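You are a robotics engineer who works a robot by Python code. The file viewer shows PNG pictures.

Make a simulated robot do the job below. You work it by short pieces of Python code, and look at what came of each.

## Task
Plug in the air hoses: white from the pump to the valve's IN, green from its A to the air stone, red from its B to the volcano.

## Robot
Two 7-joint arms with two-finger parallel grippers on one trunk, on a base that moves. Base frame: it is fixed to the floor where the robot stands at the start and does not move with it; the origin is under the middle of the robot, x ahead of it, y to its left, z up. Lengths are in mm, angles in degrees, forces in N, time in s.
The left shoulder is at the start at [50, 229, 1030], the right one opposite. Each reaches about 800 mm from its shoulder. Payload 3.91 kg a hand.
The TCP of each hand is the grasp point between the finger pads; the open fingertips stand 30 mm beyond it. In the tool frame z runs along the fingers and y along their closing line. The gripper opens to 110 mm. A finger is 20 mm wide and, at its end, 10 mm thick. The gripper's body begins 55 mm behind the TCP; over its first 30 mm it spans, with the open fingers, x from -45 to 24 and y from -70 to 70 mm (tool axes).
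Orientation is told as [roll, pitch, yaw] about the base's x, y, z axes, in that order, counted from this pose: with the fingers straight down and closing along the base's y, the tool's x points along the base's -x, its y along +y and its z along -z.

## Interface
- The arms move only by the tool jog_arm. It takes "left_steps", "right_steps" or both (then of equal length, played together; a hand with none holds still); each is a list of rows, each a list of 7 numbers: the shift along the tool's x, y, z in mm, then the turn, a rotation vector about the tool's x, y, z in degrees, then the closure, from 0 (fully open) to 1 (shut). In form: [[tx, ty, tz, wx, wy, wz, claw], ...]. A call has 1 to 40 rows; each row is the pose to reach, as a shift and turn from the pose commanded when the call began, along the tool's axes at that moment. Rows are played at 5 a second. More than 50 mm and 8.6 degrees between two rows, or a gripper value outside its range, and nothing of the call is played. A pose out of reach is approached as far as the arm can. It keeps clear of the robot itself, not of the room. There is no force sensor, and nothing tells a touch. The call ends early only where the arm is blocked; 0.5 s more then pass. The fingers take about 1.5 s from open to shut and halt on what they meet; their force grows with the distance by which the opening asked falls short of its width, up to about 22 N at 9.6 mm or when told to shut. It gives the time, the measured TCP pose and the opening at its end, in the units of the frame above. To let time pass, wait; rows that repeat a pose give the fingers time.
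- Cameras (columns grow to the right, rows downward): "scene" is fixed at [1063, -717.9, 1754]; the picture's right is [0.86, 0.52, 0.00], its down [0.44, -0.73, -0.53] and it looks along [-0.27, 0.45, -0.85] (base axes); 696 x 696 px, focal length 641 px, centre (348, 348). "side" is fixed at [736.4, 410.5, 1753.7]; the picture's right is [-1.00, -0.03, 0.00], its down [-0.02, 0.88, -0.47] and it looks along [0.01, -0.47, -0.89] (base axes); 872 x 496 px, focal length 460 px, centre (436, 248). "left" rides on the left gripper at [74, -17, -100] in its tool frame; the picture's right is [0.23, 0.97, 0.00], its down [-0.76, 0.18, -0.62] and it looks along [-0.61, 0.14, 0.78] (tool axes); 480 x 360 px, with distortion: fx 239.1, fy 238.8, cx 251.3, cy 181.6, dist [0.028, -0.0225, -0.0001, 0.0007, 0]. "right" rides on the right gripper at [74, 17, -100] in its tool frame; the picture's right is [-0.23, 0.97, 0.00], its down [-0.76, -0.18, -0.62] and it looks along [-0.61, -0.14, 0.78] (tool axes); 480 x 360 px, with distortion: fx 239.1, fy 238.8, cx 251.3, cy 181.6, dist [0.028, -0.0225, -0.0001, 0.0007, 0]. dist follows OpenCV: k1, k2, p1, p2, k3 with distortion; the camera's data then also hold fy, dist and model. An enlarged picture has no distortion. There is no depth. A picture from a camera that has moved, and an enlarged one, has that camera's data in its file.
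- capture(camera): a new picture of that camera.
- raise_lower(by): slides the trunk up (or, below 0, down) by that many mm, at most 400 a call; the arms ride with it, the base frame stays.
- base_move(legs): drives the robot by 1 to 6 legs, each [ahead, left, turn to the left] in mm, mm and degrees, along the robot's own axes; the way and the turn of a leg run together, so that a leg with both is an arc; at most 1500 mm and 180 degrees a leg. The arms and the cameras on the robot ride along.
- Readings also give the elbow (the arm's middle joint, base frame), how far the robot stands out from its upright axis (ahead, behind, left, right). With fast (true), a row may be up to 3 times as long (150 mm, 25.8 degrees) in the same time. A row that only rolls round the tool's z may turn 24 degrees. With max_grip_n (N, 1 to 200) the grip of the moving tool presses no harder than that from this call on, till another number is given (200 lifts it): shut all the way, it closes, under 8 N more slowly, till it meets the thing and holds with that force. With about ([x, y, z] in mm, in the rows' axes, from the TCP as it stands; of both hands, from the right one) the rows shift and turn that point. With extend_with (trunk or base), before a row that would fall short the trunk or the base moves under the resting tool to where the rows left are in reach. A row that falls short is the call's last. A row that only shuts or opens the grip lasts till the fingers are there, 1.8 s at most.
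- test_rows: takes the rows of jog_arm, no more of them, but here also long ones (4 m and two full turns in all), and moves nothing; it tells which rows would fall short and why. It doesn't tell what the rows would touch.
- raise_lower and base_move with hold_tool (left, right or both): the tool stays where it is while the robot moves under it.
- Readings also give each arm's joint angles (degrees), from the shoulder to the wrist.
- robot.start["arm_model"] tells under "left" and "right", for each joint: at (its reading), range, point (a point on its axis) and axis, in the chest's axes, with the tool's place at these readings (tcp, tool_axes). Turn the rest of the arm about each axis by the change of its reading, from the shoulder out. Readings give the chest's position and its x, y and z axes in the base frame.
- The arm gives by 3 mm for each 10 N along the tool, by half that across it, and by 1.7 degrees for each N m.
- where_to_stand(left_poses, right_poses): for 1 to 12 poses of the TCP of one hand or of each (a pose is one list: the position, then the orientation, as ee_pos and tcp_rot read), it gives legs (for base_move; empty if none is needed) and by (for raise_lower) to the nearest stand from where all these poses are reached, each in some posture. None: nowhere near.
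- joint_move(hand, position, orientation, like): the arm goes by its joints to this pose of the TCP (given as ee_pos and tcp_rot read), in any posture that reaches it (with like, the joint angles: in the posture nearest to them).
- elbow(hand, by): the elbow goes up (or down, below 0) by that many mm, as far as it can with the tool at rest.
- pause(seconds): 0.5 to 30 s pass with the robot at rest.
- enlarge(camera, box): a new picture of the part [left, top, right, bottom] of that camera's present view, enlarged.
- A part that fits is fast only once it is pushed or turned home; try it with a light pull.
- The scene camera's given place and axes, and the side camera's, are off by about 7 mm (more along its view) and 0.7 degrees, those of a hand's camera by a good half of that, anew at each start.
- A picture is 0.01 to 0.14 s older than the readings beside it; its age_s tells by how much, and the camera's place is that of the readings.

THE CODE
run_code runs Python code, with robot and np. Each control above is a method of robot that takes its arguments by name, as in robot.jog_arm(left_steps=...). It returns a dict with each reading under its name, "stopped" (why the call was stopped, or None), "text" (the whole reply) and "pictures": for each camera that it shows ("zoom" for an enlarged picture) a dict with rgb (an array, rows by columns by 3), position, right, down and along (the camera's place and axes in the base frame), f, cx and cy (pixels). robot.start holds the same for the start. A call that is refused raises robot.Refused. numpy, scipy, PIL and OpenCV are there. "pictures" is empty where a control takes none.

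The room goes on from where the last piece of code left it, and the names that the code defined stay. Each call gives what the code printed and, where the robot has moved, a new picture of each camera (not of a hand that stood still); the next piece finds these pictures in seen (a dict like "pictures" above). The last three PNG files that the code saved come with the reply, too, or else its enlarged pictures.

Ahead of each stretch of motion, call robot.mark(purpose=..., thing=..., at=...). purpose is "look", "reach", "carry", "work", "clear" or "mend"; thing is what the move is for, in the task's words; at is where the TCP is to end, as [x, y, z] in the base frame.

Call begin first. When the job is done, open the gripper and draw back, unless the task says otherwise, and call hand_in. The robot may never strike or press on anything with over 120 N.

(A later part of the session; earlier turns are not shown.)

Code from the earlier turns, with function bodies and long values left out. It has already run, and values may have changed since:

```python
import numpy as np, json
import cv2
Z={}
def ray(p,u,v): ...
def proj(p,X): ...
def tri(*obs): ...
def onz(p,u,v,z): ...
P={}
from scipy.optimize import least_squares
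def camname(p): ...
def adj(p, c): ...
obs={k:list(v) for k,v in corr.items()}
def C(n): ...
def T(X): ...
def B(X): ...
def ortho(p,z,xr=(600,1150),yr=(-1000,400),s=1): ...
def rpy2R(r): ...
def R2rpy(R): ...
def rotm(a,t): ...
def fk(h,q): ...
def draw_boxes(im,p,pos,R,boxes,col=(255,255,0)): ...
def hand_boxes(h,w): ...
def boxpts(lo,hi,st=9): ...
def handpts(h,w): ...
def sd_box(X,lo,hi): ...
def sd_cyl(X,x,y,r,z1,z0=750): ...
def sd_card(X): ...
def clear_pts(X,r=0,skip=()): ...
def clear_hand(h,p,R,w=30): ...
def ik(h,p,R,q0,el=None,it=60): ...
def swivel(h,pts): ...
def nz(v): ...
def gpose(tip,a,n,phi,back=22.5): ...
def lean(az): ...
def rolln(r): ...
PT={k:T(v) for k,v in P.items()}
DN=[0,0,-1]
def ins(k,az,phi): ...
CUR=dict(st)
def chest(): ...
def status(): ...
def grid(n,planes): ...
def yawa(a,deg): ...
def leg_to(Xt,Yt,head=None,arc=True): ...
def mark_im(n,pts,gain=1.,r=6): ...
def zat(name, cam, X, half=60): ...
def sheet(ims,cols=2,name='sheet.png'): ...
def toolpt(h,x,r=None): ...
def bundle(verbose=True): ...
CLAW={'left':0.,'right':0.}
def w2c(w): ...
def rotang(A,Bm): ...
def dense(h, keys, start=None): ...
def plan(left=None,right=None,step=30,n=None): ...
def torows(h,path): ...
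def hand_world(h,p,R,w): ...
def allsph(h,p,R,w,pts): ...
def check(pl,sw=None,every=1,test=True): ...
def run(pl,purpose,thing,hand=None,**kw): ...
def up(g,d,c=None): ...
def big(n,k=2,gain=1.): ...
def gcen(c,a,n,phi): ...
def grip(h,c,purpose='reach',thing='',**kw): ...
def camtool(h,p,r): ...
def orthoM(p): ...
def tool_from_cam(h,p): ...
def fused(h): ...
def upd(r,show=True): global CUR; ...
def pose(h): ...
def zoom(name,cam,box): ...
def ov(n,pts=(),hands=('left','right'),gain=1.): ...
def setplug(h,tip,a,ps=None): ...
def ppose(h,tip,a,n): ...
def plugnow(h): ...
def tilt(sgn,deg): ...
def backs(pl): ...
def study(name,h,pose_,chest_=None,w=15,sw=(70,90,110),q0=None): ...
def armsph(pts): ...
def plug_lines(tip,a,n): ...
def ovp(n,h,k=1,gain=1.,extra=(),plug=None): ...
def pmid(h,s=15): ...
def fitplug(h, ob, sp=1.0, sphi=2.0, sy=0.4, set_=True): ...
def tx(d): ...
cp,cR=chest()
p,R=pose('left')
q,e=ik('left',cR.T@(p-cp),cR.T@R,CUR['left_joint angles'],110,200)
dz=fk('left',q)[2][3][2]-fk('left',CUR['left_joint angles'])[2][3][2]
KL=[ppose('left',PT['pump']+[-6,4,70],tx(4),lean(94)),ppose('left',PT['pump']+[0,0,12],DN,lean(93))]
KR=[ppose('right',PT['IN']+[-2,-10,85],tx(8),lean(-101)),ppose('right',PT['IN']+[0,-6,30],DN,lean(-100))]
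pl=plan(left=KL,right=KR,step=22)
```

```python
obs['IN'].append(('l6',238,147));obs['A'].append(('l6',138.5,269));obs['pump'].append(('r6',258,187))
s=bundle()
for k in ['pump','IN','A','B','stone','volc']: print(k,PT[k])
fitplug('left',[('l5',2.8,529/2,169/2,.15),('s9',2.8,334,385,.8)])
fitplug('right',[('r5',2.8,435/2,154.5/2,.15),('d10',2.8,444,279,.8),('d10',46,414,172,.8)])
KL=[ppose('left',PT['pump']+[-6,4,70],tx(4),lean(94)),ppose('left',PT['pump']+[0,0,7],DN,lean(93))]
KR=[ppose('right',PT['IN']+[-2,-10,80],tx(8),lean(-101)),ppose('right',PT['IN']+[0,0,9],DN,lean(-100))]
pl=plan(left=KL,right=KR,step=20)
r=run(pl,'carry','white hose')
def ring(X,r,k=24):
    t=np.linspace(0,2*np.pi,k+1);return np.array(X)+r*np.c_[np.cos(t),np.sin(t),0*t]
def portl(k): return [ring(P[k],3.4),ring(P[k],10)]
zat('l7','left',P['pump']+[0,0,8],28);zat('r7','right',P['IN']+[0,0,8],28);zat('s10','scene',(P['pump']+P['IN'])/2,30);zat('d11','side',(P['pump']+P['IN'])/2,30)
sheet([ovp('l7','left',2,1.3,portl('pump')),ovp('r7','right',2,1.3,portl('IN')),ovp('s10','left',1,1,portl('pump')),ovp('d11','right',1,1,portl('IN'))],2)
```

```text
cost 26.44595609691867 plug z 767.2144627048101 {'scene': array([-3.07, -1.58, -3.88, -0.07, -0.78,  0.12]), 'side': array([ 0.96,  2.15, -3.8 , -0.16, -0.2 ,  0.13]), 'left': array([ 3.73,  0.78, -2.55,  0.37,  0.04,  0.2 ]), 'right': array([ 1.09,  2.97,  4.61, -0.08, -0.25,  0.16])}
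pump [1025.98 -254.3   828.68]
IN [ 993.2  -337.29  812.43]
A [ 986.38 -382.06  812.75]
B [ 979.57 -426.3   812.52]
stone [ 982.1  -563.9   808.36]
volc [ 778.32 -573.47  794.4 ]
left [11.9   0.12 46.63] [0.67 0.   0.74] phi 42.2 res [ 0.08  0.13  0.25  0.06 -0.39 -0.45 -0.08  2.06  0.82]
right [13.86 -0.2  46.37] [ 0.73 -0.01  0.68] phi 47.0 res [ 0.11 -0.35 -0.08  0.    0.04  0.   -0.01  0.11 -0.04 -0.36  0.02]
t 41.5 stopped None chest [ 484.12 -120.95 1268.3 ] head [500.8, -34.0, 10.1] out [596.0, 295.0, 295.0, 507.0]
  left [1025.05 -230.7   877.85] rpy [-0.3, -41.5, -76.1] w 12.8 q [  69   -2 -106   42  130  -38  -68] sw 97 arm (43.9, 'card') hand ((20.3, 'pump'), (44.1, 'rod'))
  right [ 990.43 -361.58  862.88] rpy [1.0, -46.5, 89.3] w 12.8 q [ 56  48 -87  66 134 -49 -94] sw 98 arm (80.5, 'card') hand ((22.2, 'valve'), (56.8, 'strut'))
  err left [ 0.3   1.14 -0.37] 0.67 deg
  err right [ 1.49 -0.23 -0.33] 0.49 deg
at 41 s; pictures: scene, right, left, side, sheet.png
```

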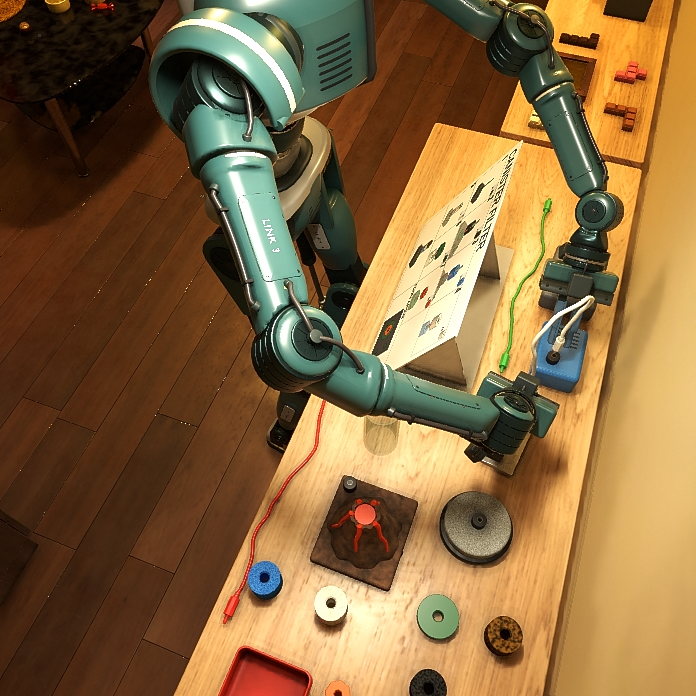

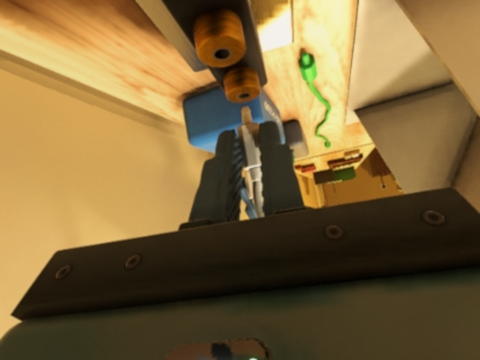

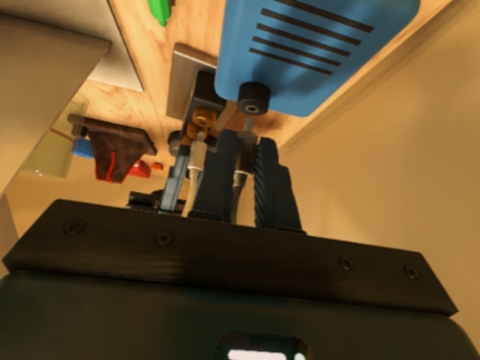

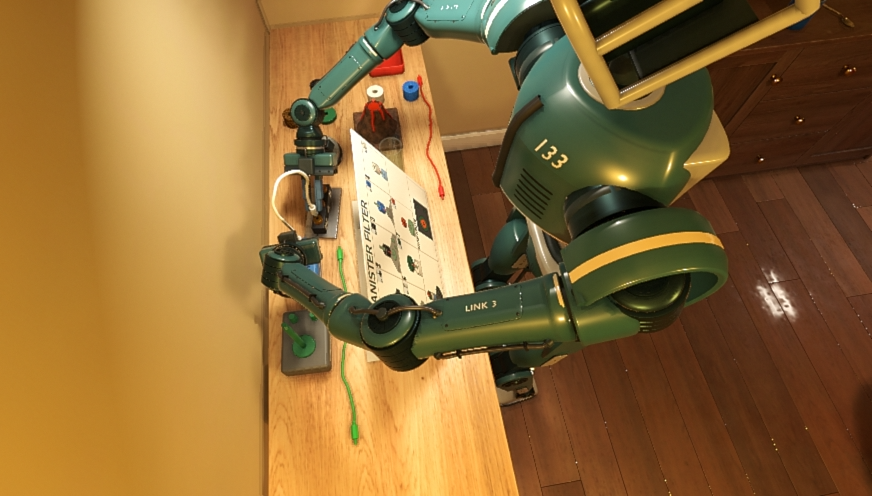

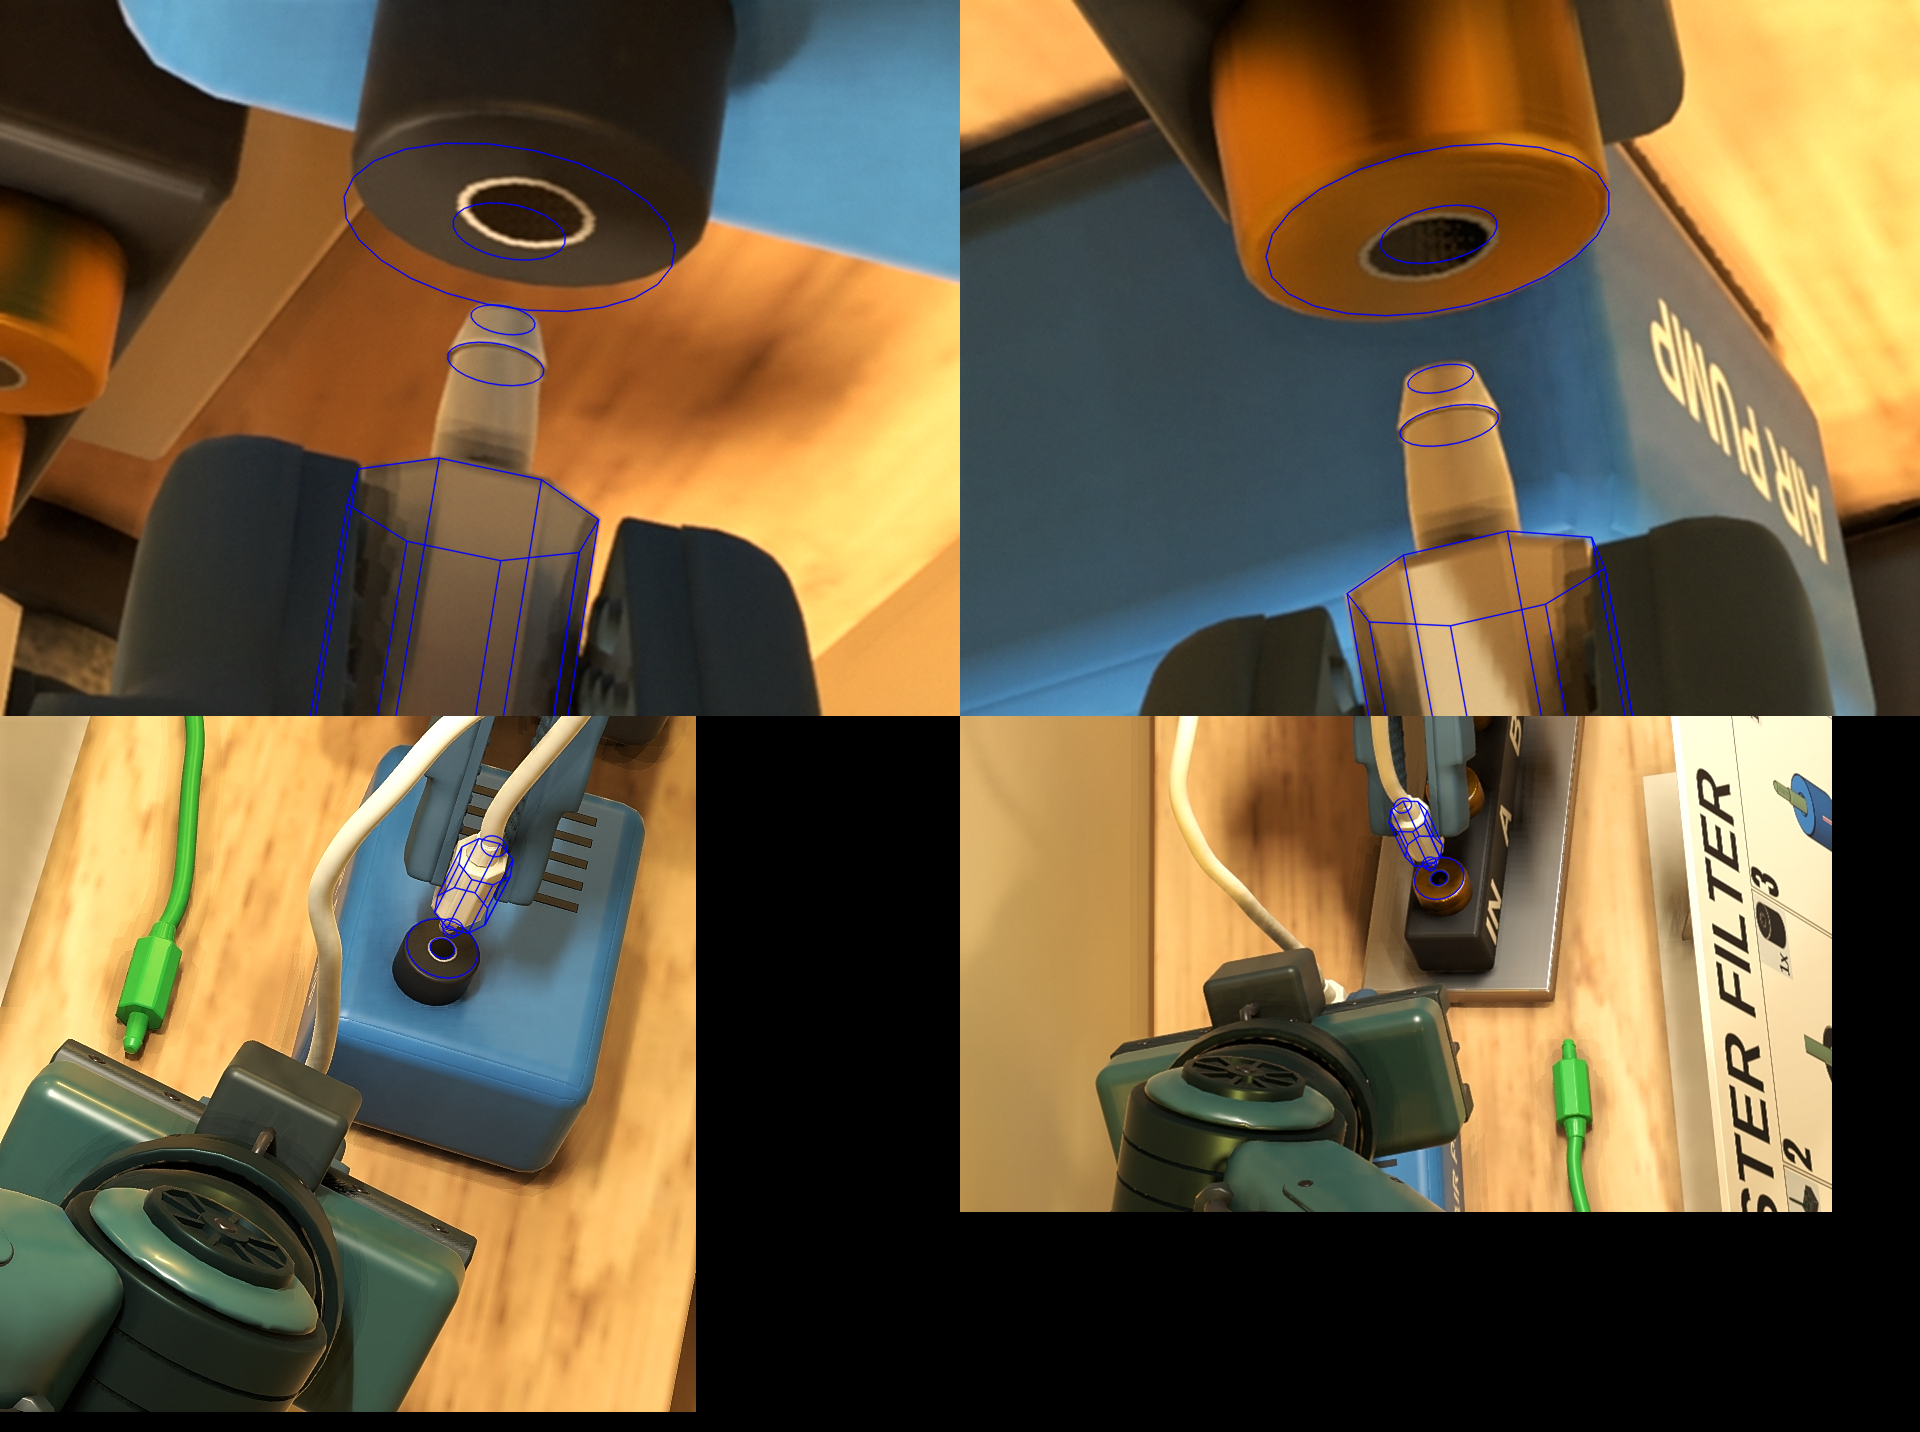

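```python
def crop(n,X,half=60,k=6,gain=1.):
    u=np.round(proj(C(n),X)).astype(int);x0,y0=max(0,u[0]-half),max(0,u[1]-half)
    im=np.clip(Z[n]['rgb'][y0:y0+2*half,x0:x0+2*half]*gain,0,255).astype('u1')
    im=cv2.resize(im,None,fx=k,fy=k,interpolation=cv2.INTER_CUBIC)
    for g in range((x0//10+1)*10,x0+2*half,10):
        cv2.line(im,((g-x0)*k,0),((g-x0)*k,8),(0,255,255),1)
        if g%20==0: cv2.putText(im,str(g),((g-x0)*k-14,22),0,.45,(0,255,255))
    for g in range((y0//10+1)*10,y0+2*half,10):
        cv2.line(im,(0,(g-y0)*k),(8,(g-y0)*k),(0,255,255),1)
        if g%20==0: cv2.putText(im,str(g),(10,(g-y0)*k+5),0,.45,(0,255,255))
    print(n,'origin',x0,y0,'k',k);return im
zat('l7b','left',P['IN']+[0,0,12],25)
sheet([crop('s10',P['pump']+[0,0,8],45,8),crop('d11',P['IN']+[0,0,8],45,8,1.3),big('l7b',2,1.4)],3)
```

```text
s10 origin 405 173 k 8
d11 origin 430 107 k 8
at 41 s; pictures: none, as the robot has not moved
```

View /workdir/runs/start0/sheet.png

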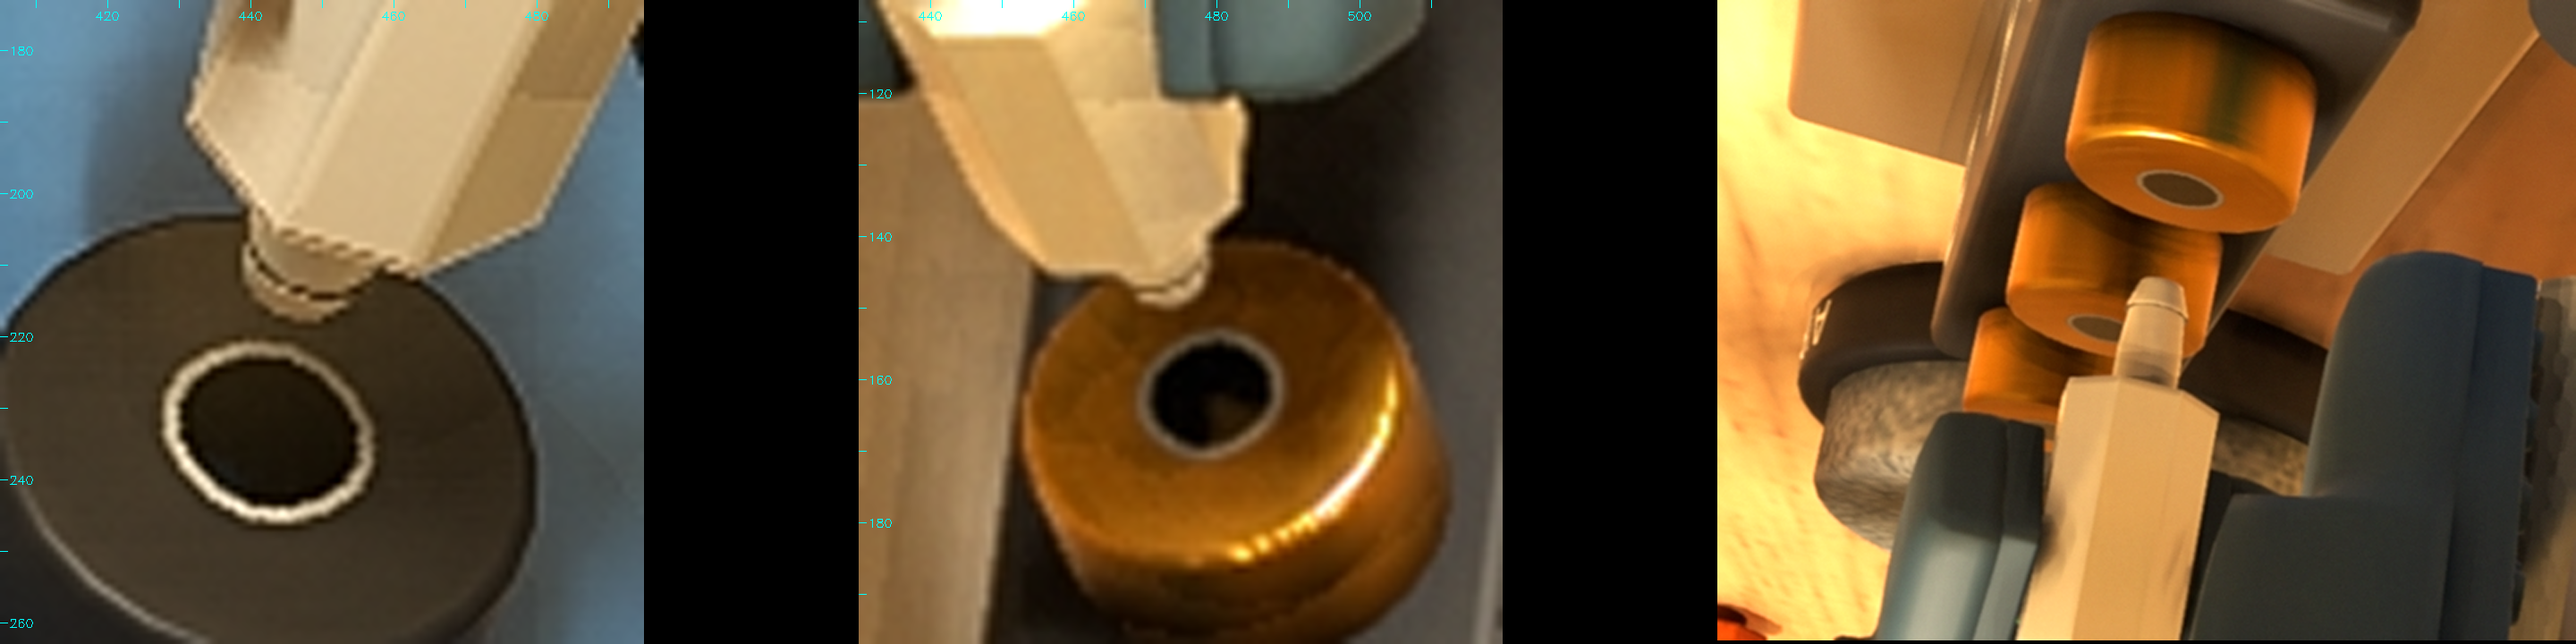

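```python
def rel(h,views):
    # views: (name, hole uv, barb uv) -> tip-to-hole offset in table axes
    H,e1=tri(*[(C(n),*a) for n,a,b in views]);Bb,e2=tri(*[(C(n),*b) for n,a,b in views])
    d=T(H)-T(Bb)-plugnow(h)[1]*2.8;print(h,'hole',T(H),e1,'barb',T(Bb),e2,'tip->hole',d,'axis',plugnow(h)[1],'tip(model)',plugnow(h)[0]);return d
dL=rel('left',[('l7',(263,106),(248.5,182)),('s10',(442.5,233.4),(448.6,206.3))])
dR=rel('right',[('r7',(234.5,123),(244.5,212.5)),('d11',(479.2,162.1),(472.5,142.4)),('l7b',(258.3,105.7),(244.9,171.6))])
dR2=rel('right',[('r7',(234.5,123),(244.5,212.5)),('l7b',(258.3,105.7),(244.9,171.6))])
```

```text
left hole [1026.5  -253.77  827.4 ] [0.2, 0.2] barb [1025.48 -251.61  838.22] [0.7, 0.7] tip->hole [ 1.03 -2.19 -8.01] axis [-0.    0.01 -1.  ] tip(model) [1026.24 -252.67  835.04]
right hole [ 993.65 -336.95  812.01] [0.7, 0.7, 0.9] barb [ 993.63 -339.26  823.36] [1.0, 0.8, 1.2] tip->hole [ 0.03  2.32 -8.55] axis [-0.   -0.01 -1.  ] tip(model) [ 994.49 -337.82  820.91]
right hole [ 994.1  -335.31  811.81] [0.4, 0.4] barb [ 994.21 -336.87  823.13] [0.6, 0.6] tip->hole [-0.1   1.59 -8.52] axis [-0.   -0.01 -1.  ] tip(model) [ 994.49 -337.82  820.91]
at 41 s; pictures: none, as the robot has not moved
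```

```python
def shift(h,ds,c=None):
    p,R=pose(h);return [(p+np.array(d,float),R,CLAW[h] if c is None else c) for d in ds]
pl={'left':shift('left',[[.7,-1.5,-2.5],[1.0,-2.2,-6.2]]),'right':shift('right',[[0,1.5,-2.5],[0,2.1,-6.5]])}
r=run(pl,'carry','white hose')
def look4():
    zat('l7','left',P['pump']+[0,0,6],28);zat('r7','right',P['IN']+[0,0,6],28);zat('s10','scene',(P['pump']+P['IN'])/2,30);zat('d11','side',(P['pump']+P['IN'])/2,30);zat('l7b','left',P['IN']+[0,0,8],25)
    sheet([big('l7',2,1.4),big('r7',2,1.4),crop('s10',P['pump']+[0,0,6],45,8),crop('d11',P['IN']+[0,0,6],45,8,1.3)],2)
look4()
```

```text
t 42.2 stopped None chest [ 484.21 -120.97 1268.3 ] head [500.8, -34.0, 10.1] out [597.0, 295.0, 295.0, 505.0]
  left [1025.99 -232.66  872.94] rpy [-0.4, -41.6, -76.2] w 12.8 q [  68   -3 -105   39  130  -39  -69] sw 95 arm (37.3, 'card') hand ((15.2, 'pump'), (43.9, 'wall'))
  right [ 988.89 -359.52  855.72] rpy [1.0, -46.5, 89.3] w 12.8 q [ 55  48 -87  65 134 -49 -94] sw 98 arm (78.0, 'card') hand ((15.0, 'valve'), (52.5, 'strut'))
  err left [-0.06  0.25  1.29] 0.14 deg
  err right [-1.54 -0.04 -0.66] 0.09 deg
s10 origin 403 176 k 8
d11 origin 431 110 k 8
at 42 s; pictures: scene, right, left, side, sheet.png
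```

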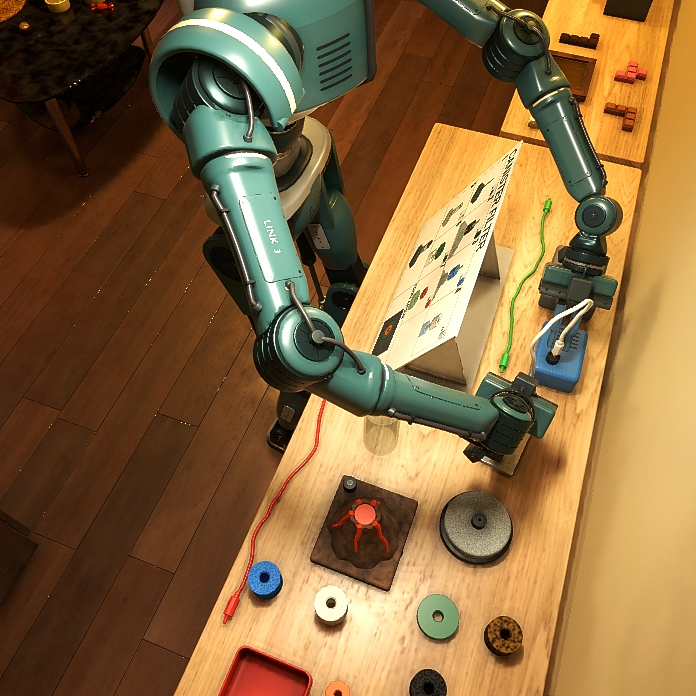

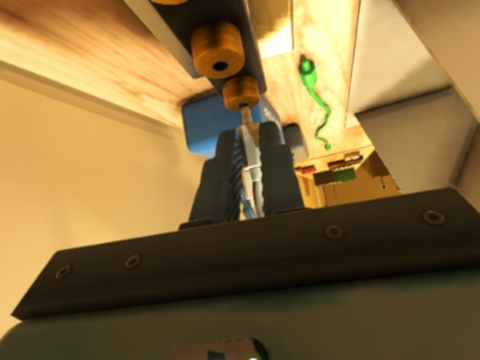

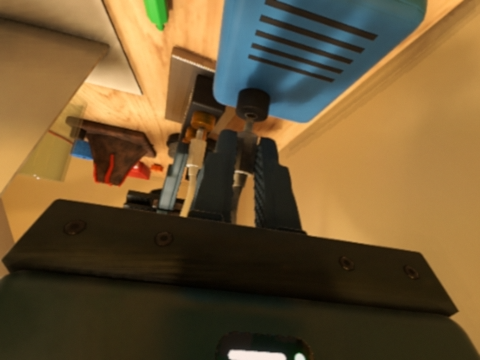

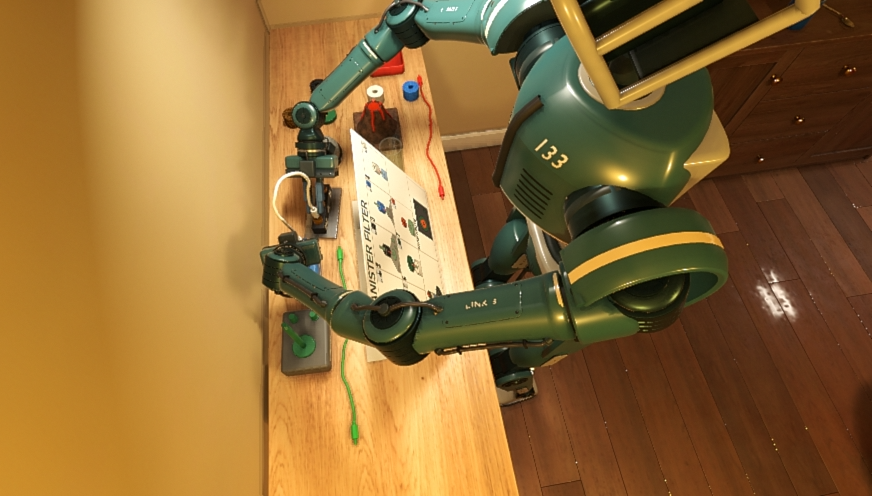

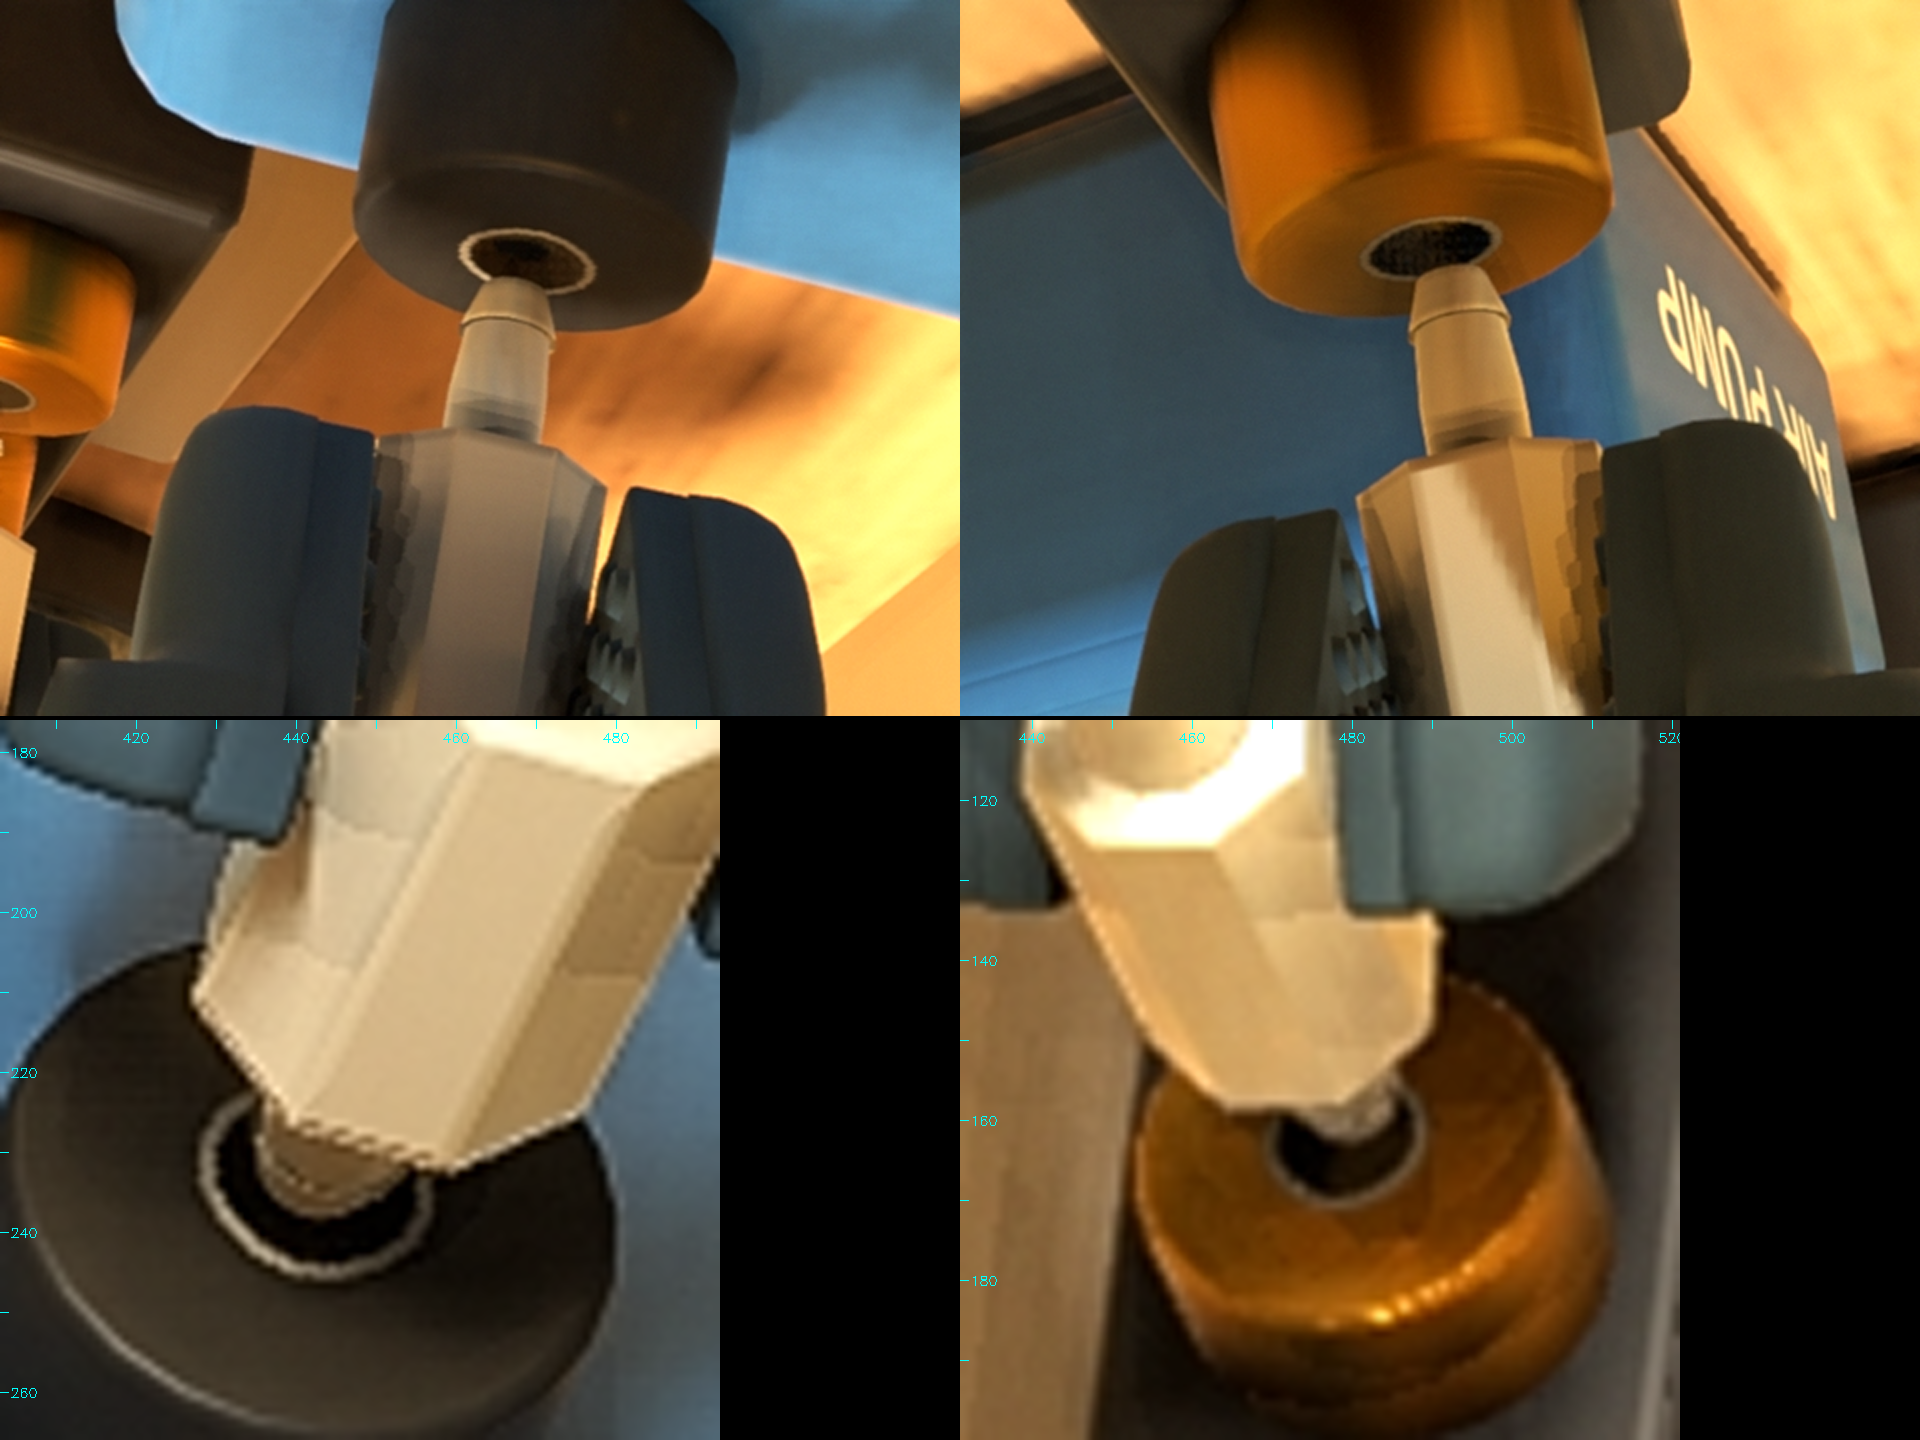

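```python
dL=rel('left',[('l7',(263.5,130.5),(254,166)),('s10',(442.5,233.4),(445,227.3))])
dR=rel('right',[('r7',(235.5,124),(249.5,164)),('d11',(479.2,162.1),(479,155.3))])
z0=pose('left')[0].copy()
e=np.array([dL[0],dL[1],0])
pl={'left':shift('left',[e+[0,0,-d] for d in (1.5,4,7,10,13,15,16,16)])}
r=run(pl,'work','white hose');print('moved',pose('left')[0]-z0)
look4()
```

```text
left hole [1026.85 -254.18  828.11] [0.6, 0.6] barb [1026.56 -254.95  832.49] [0.6, 0.6] tip->hole [ 0.3   0.74 -1.58] axis [-0.    0.01 -1.  ] tip(model) [1027.09 -254.7   830.17]
right hole [ 993.21 -337.47  812.27] [0.0, 0.0] barb [ 992.28 -337.54  817.26] [0.1, 0.1] tip->hole [ 0.94  0.09 -2.2 ] axis [-0.01 -0.01 -1.  ] tip(model) [ 992.89 -335.75  813.75]
t 43.9 stopped None chest [ 483.26 -121.2  1268.2 ] head [500.8, -34.0, 10.1] out [597.0, 295.0, 295.0, 505.0]
  left [1026.25 -231.95  859.19] rpy [-0.6, -42.0, -76.2] w 12.8 q [  65   -5 -103   34  130  -41  -73] sw 93 arm (24.0, 'card') hand ((1.8, 'pump'), (36.8, 'rod'))
  right [ 988.48 -359.55  856.1 ] rpy [1.0, -46.5, 89.3] w 12.7 q [ 55  48 -87  65 134 -49 -94] sw 98 arm (78.0, 'card') hand ((15.4, 'valve'), (52.4, 'strut'))
  err left [-0.04 -0.03  2.25] 0.43 deg
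moved [  0.27   0.71 -13.75]
s10 origin 403 176 k 8
d11 origin 431 110 k 8
at 44 s; pictures: scene, left, side, sheet.png
```

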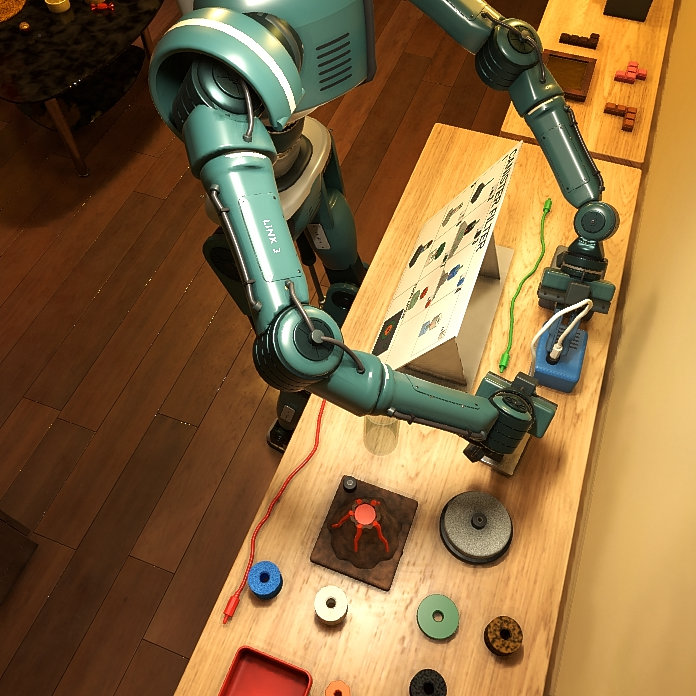

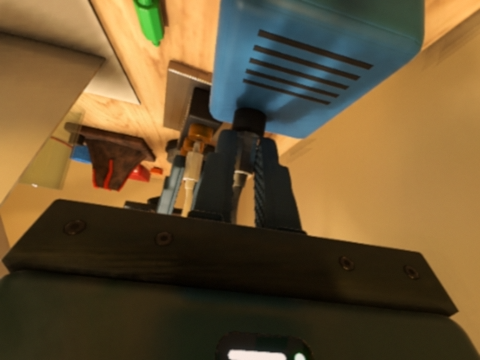

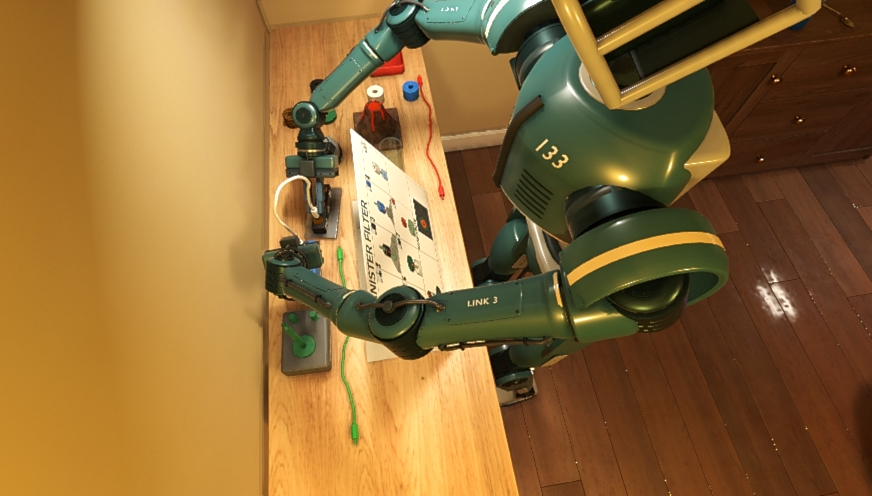

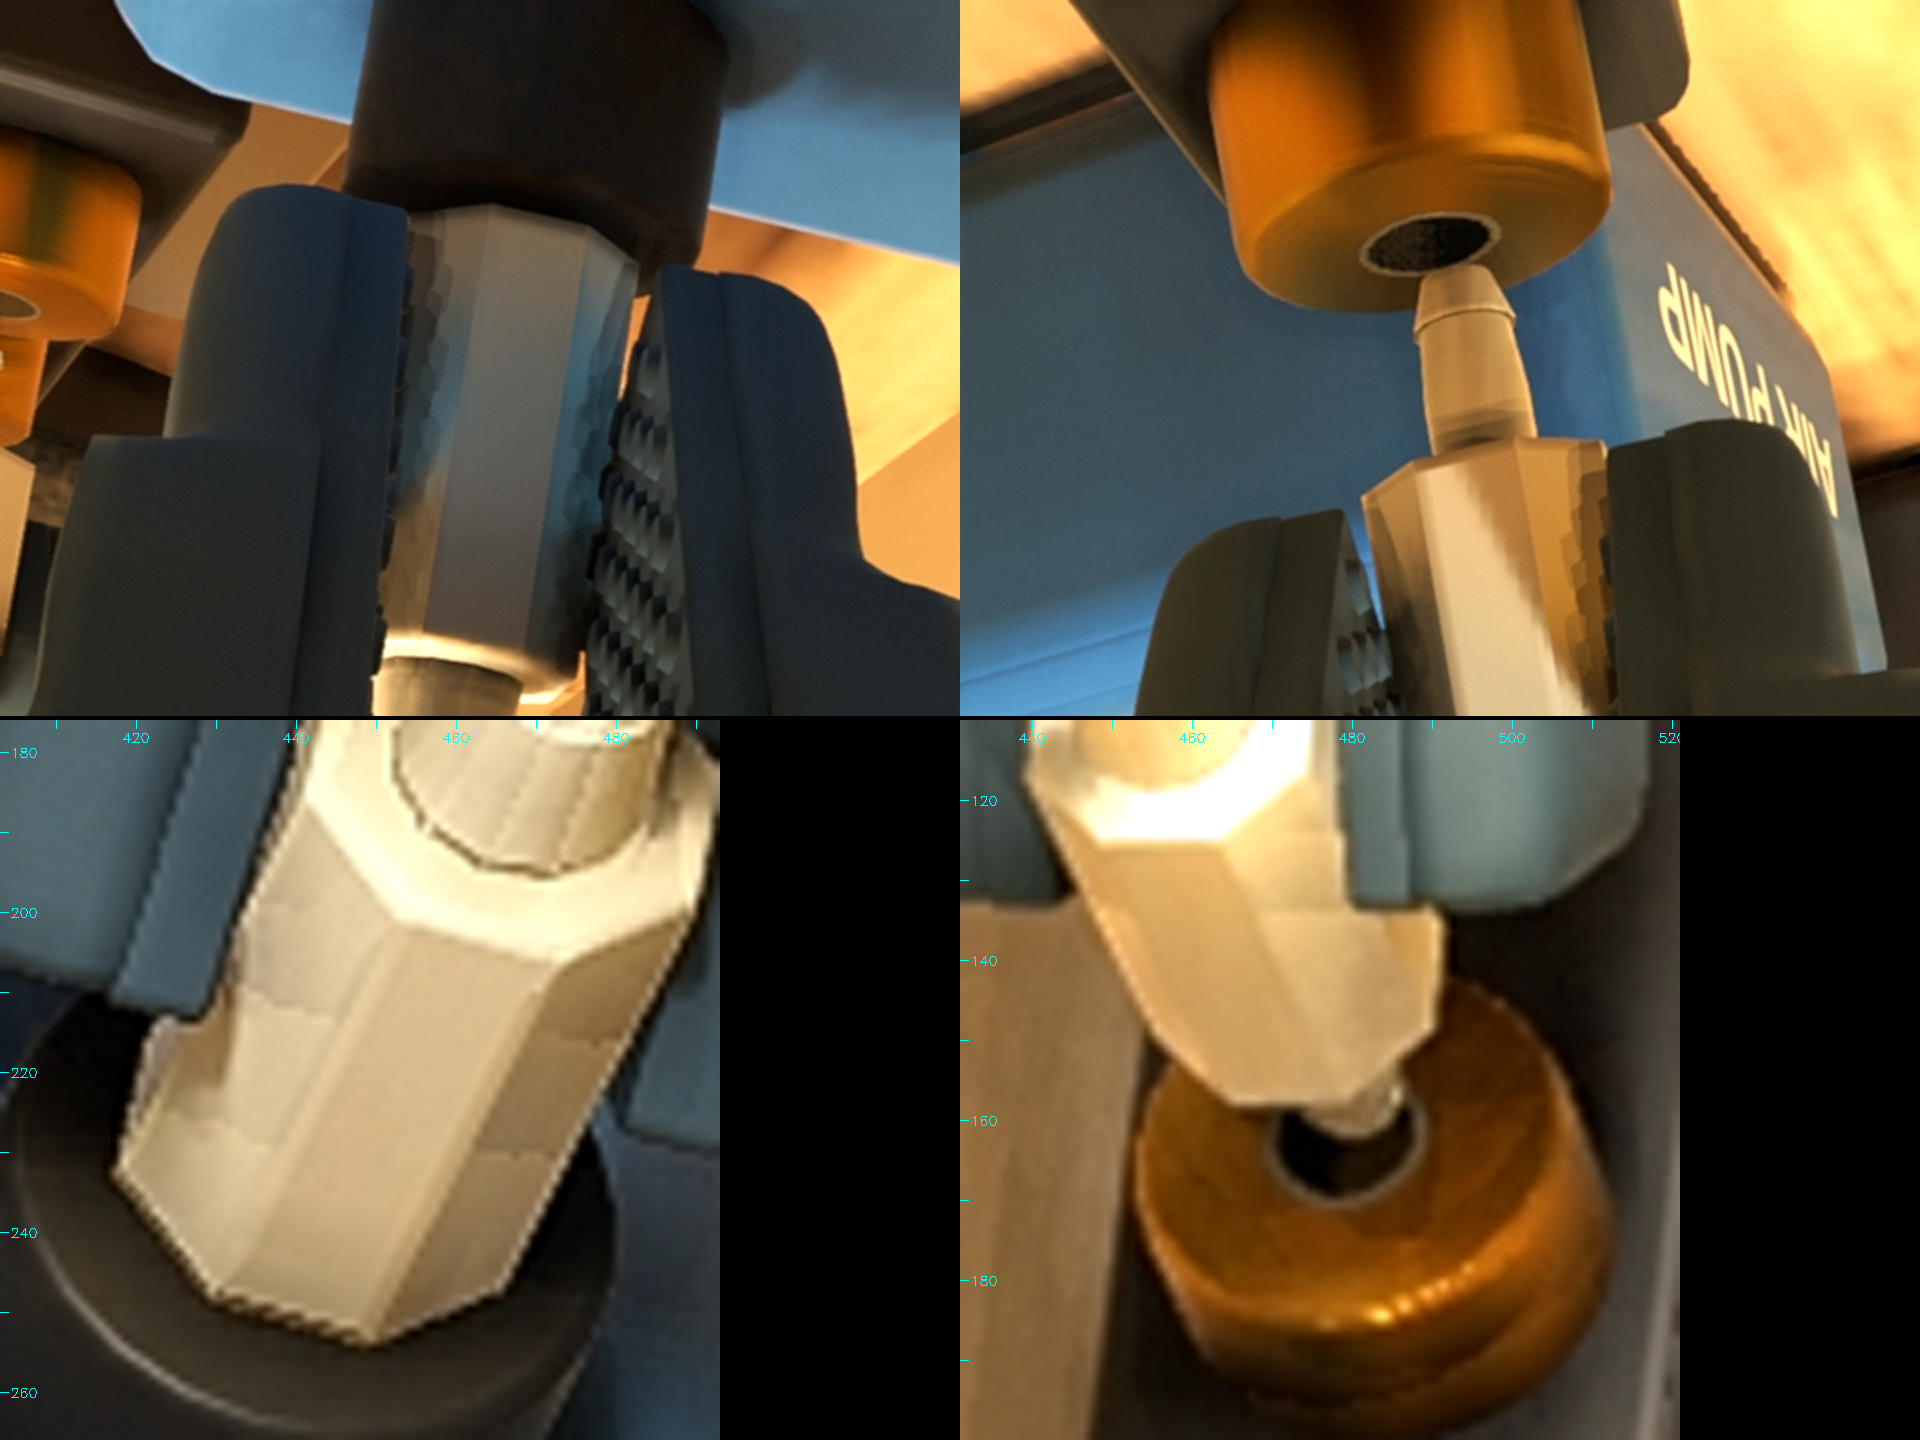

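```python
def gap(n,k,hole_uv,verts):
    # verts: pixel positions of front-face vertices of the octagon; fit centre height over the hole and roll
    p=C(n);H=onz(p,*hole_uv,P[k][2]);best=None
    for r0 in range(0,360,15):
      for sg in(1,-1):
        def res(x):
            return np.concatenate([proj(p,H+[7.58*np.cos(x[1]+sg*i*np.pi/4),7.58*np.sin(x[1]+sg*i*np.pi/4),x[0]])-uv for i,uv in enumerate(verts)])
        s=least_squares(res,[0,np.radians(r0)])
        if abs(s.x[0])<14 and(best is None or s.cost<best.cost): best=s
    print(k,n,'gap %.2f'%best.x[0],'res',best.fun);return best.x[0]
def cr(o,pts,k=8): return [np.array(o)+np.array(p)/k for p in pts]
gap('s10','pump',(442.5,233.4),cr((403,176),[(114,450),(212,576),(376,626),(508,572)]))
print(proj(C('s10'),P['pump'])-proj(C('s10'),P['pump']+[0,0,1]))
```

```text
pump s10 gap 1.14 res [-0.05  0.36 -0.51  0.26 -0.62 -0.24 -0.17 -1.07]
[-0.91  1.82]
at 44 s; pictures: none, as the robot has not moved
```

```python
z0=pose('left')[0].copy()
r=run({'left':shift('left',[[0,0,-1.5],[0,0,-3],[0,0,-3]])},'work','white hose');print('moved',pose('left')[0]-z0)
look4()
```

```text
t 44.6 stopped None chest [ 482.9  -120.93 1268.3 ] head [500.8, -34.0, 10.1] out [597.0, 295.0, 295.0, 505.0]
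  left [1026.16 -232.52  858.45] rpy [-0.4, -42.1, -76.4] w 12.8 q [  65   -5 -103   34  130  -41  -74] sw 92 arm (22.5, 'card') hand ((0.9, 'pump'), (36.4, 'rod'))
  right [ 989.11 -358.35  856.89] rpy [0.9, -46.5, 89.4] w 12.7 q [ 55  48 -87  65 134 -49 -94] sw 98 arm (77.6, 'card') hand ((16.2, 'valve'), (51.7, 'strut'))
  err left [-0.1  -0.57  2.25] 0.16 deg
moved [-0.1  -0.57 -0.75]
s10 origin 403 176 k 8
d11 origin 431 110 k 8
at 45 s; pictures: scene, side, sheet.png
```

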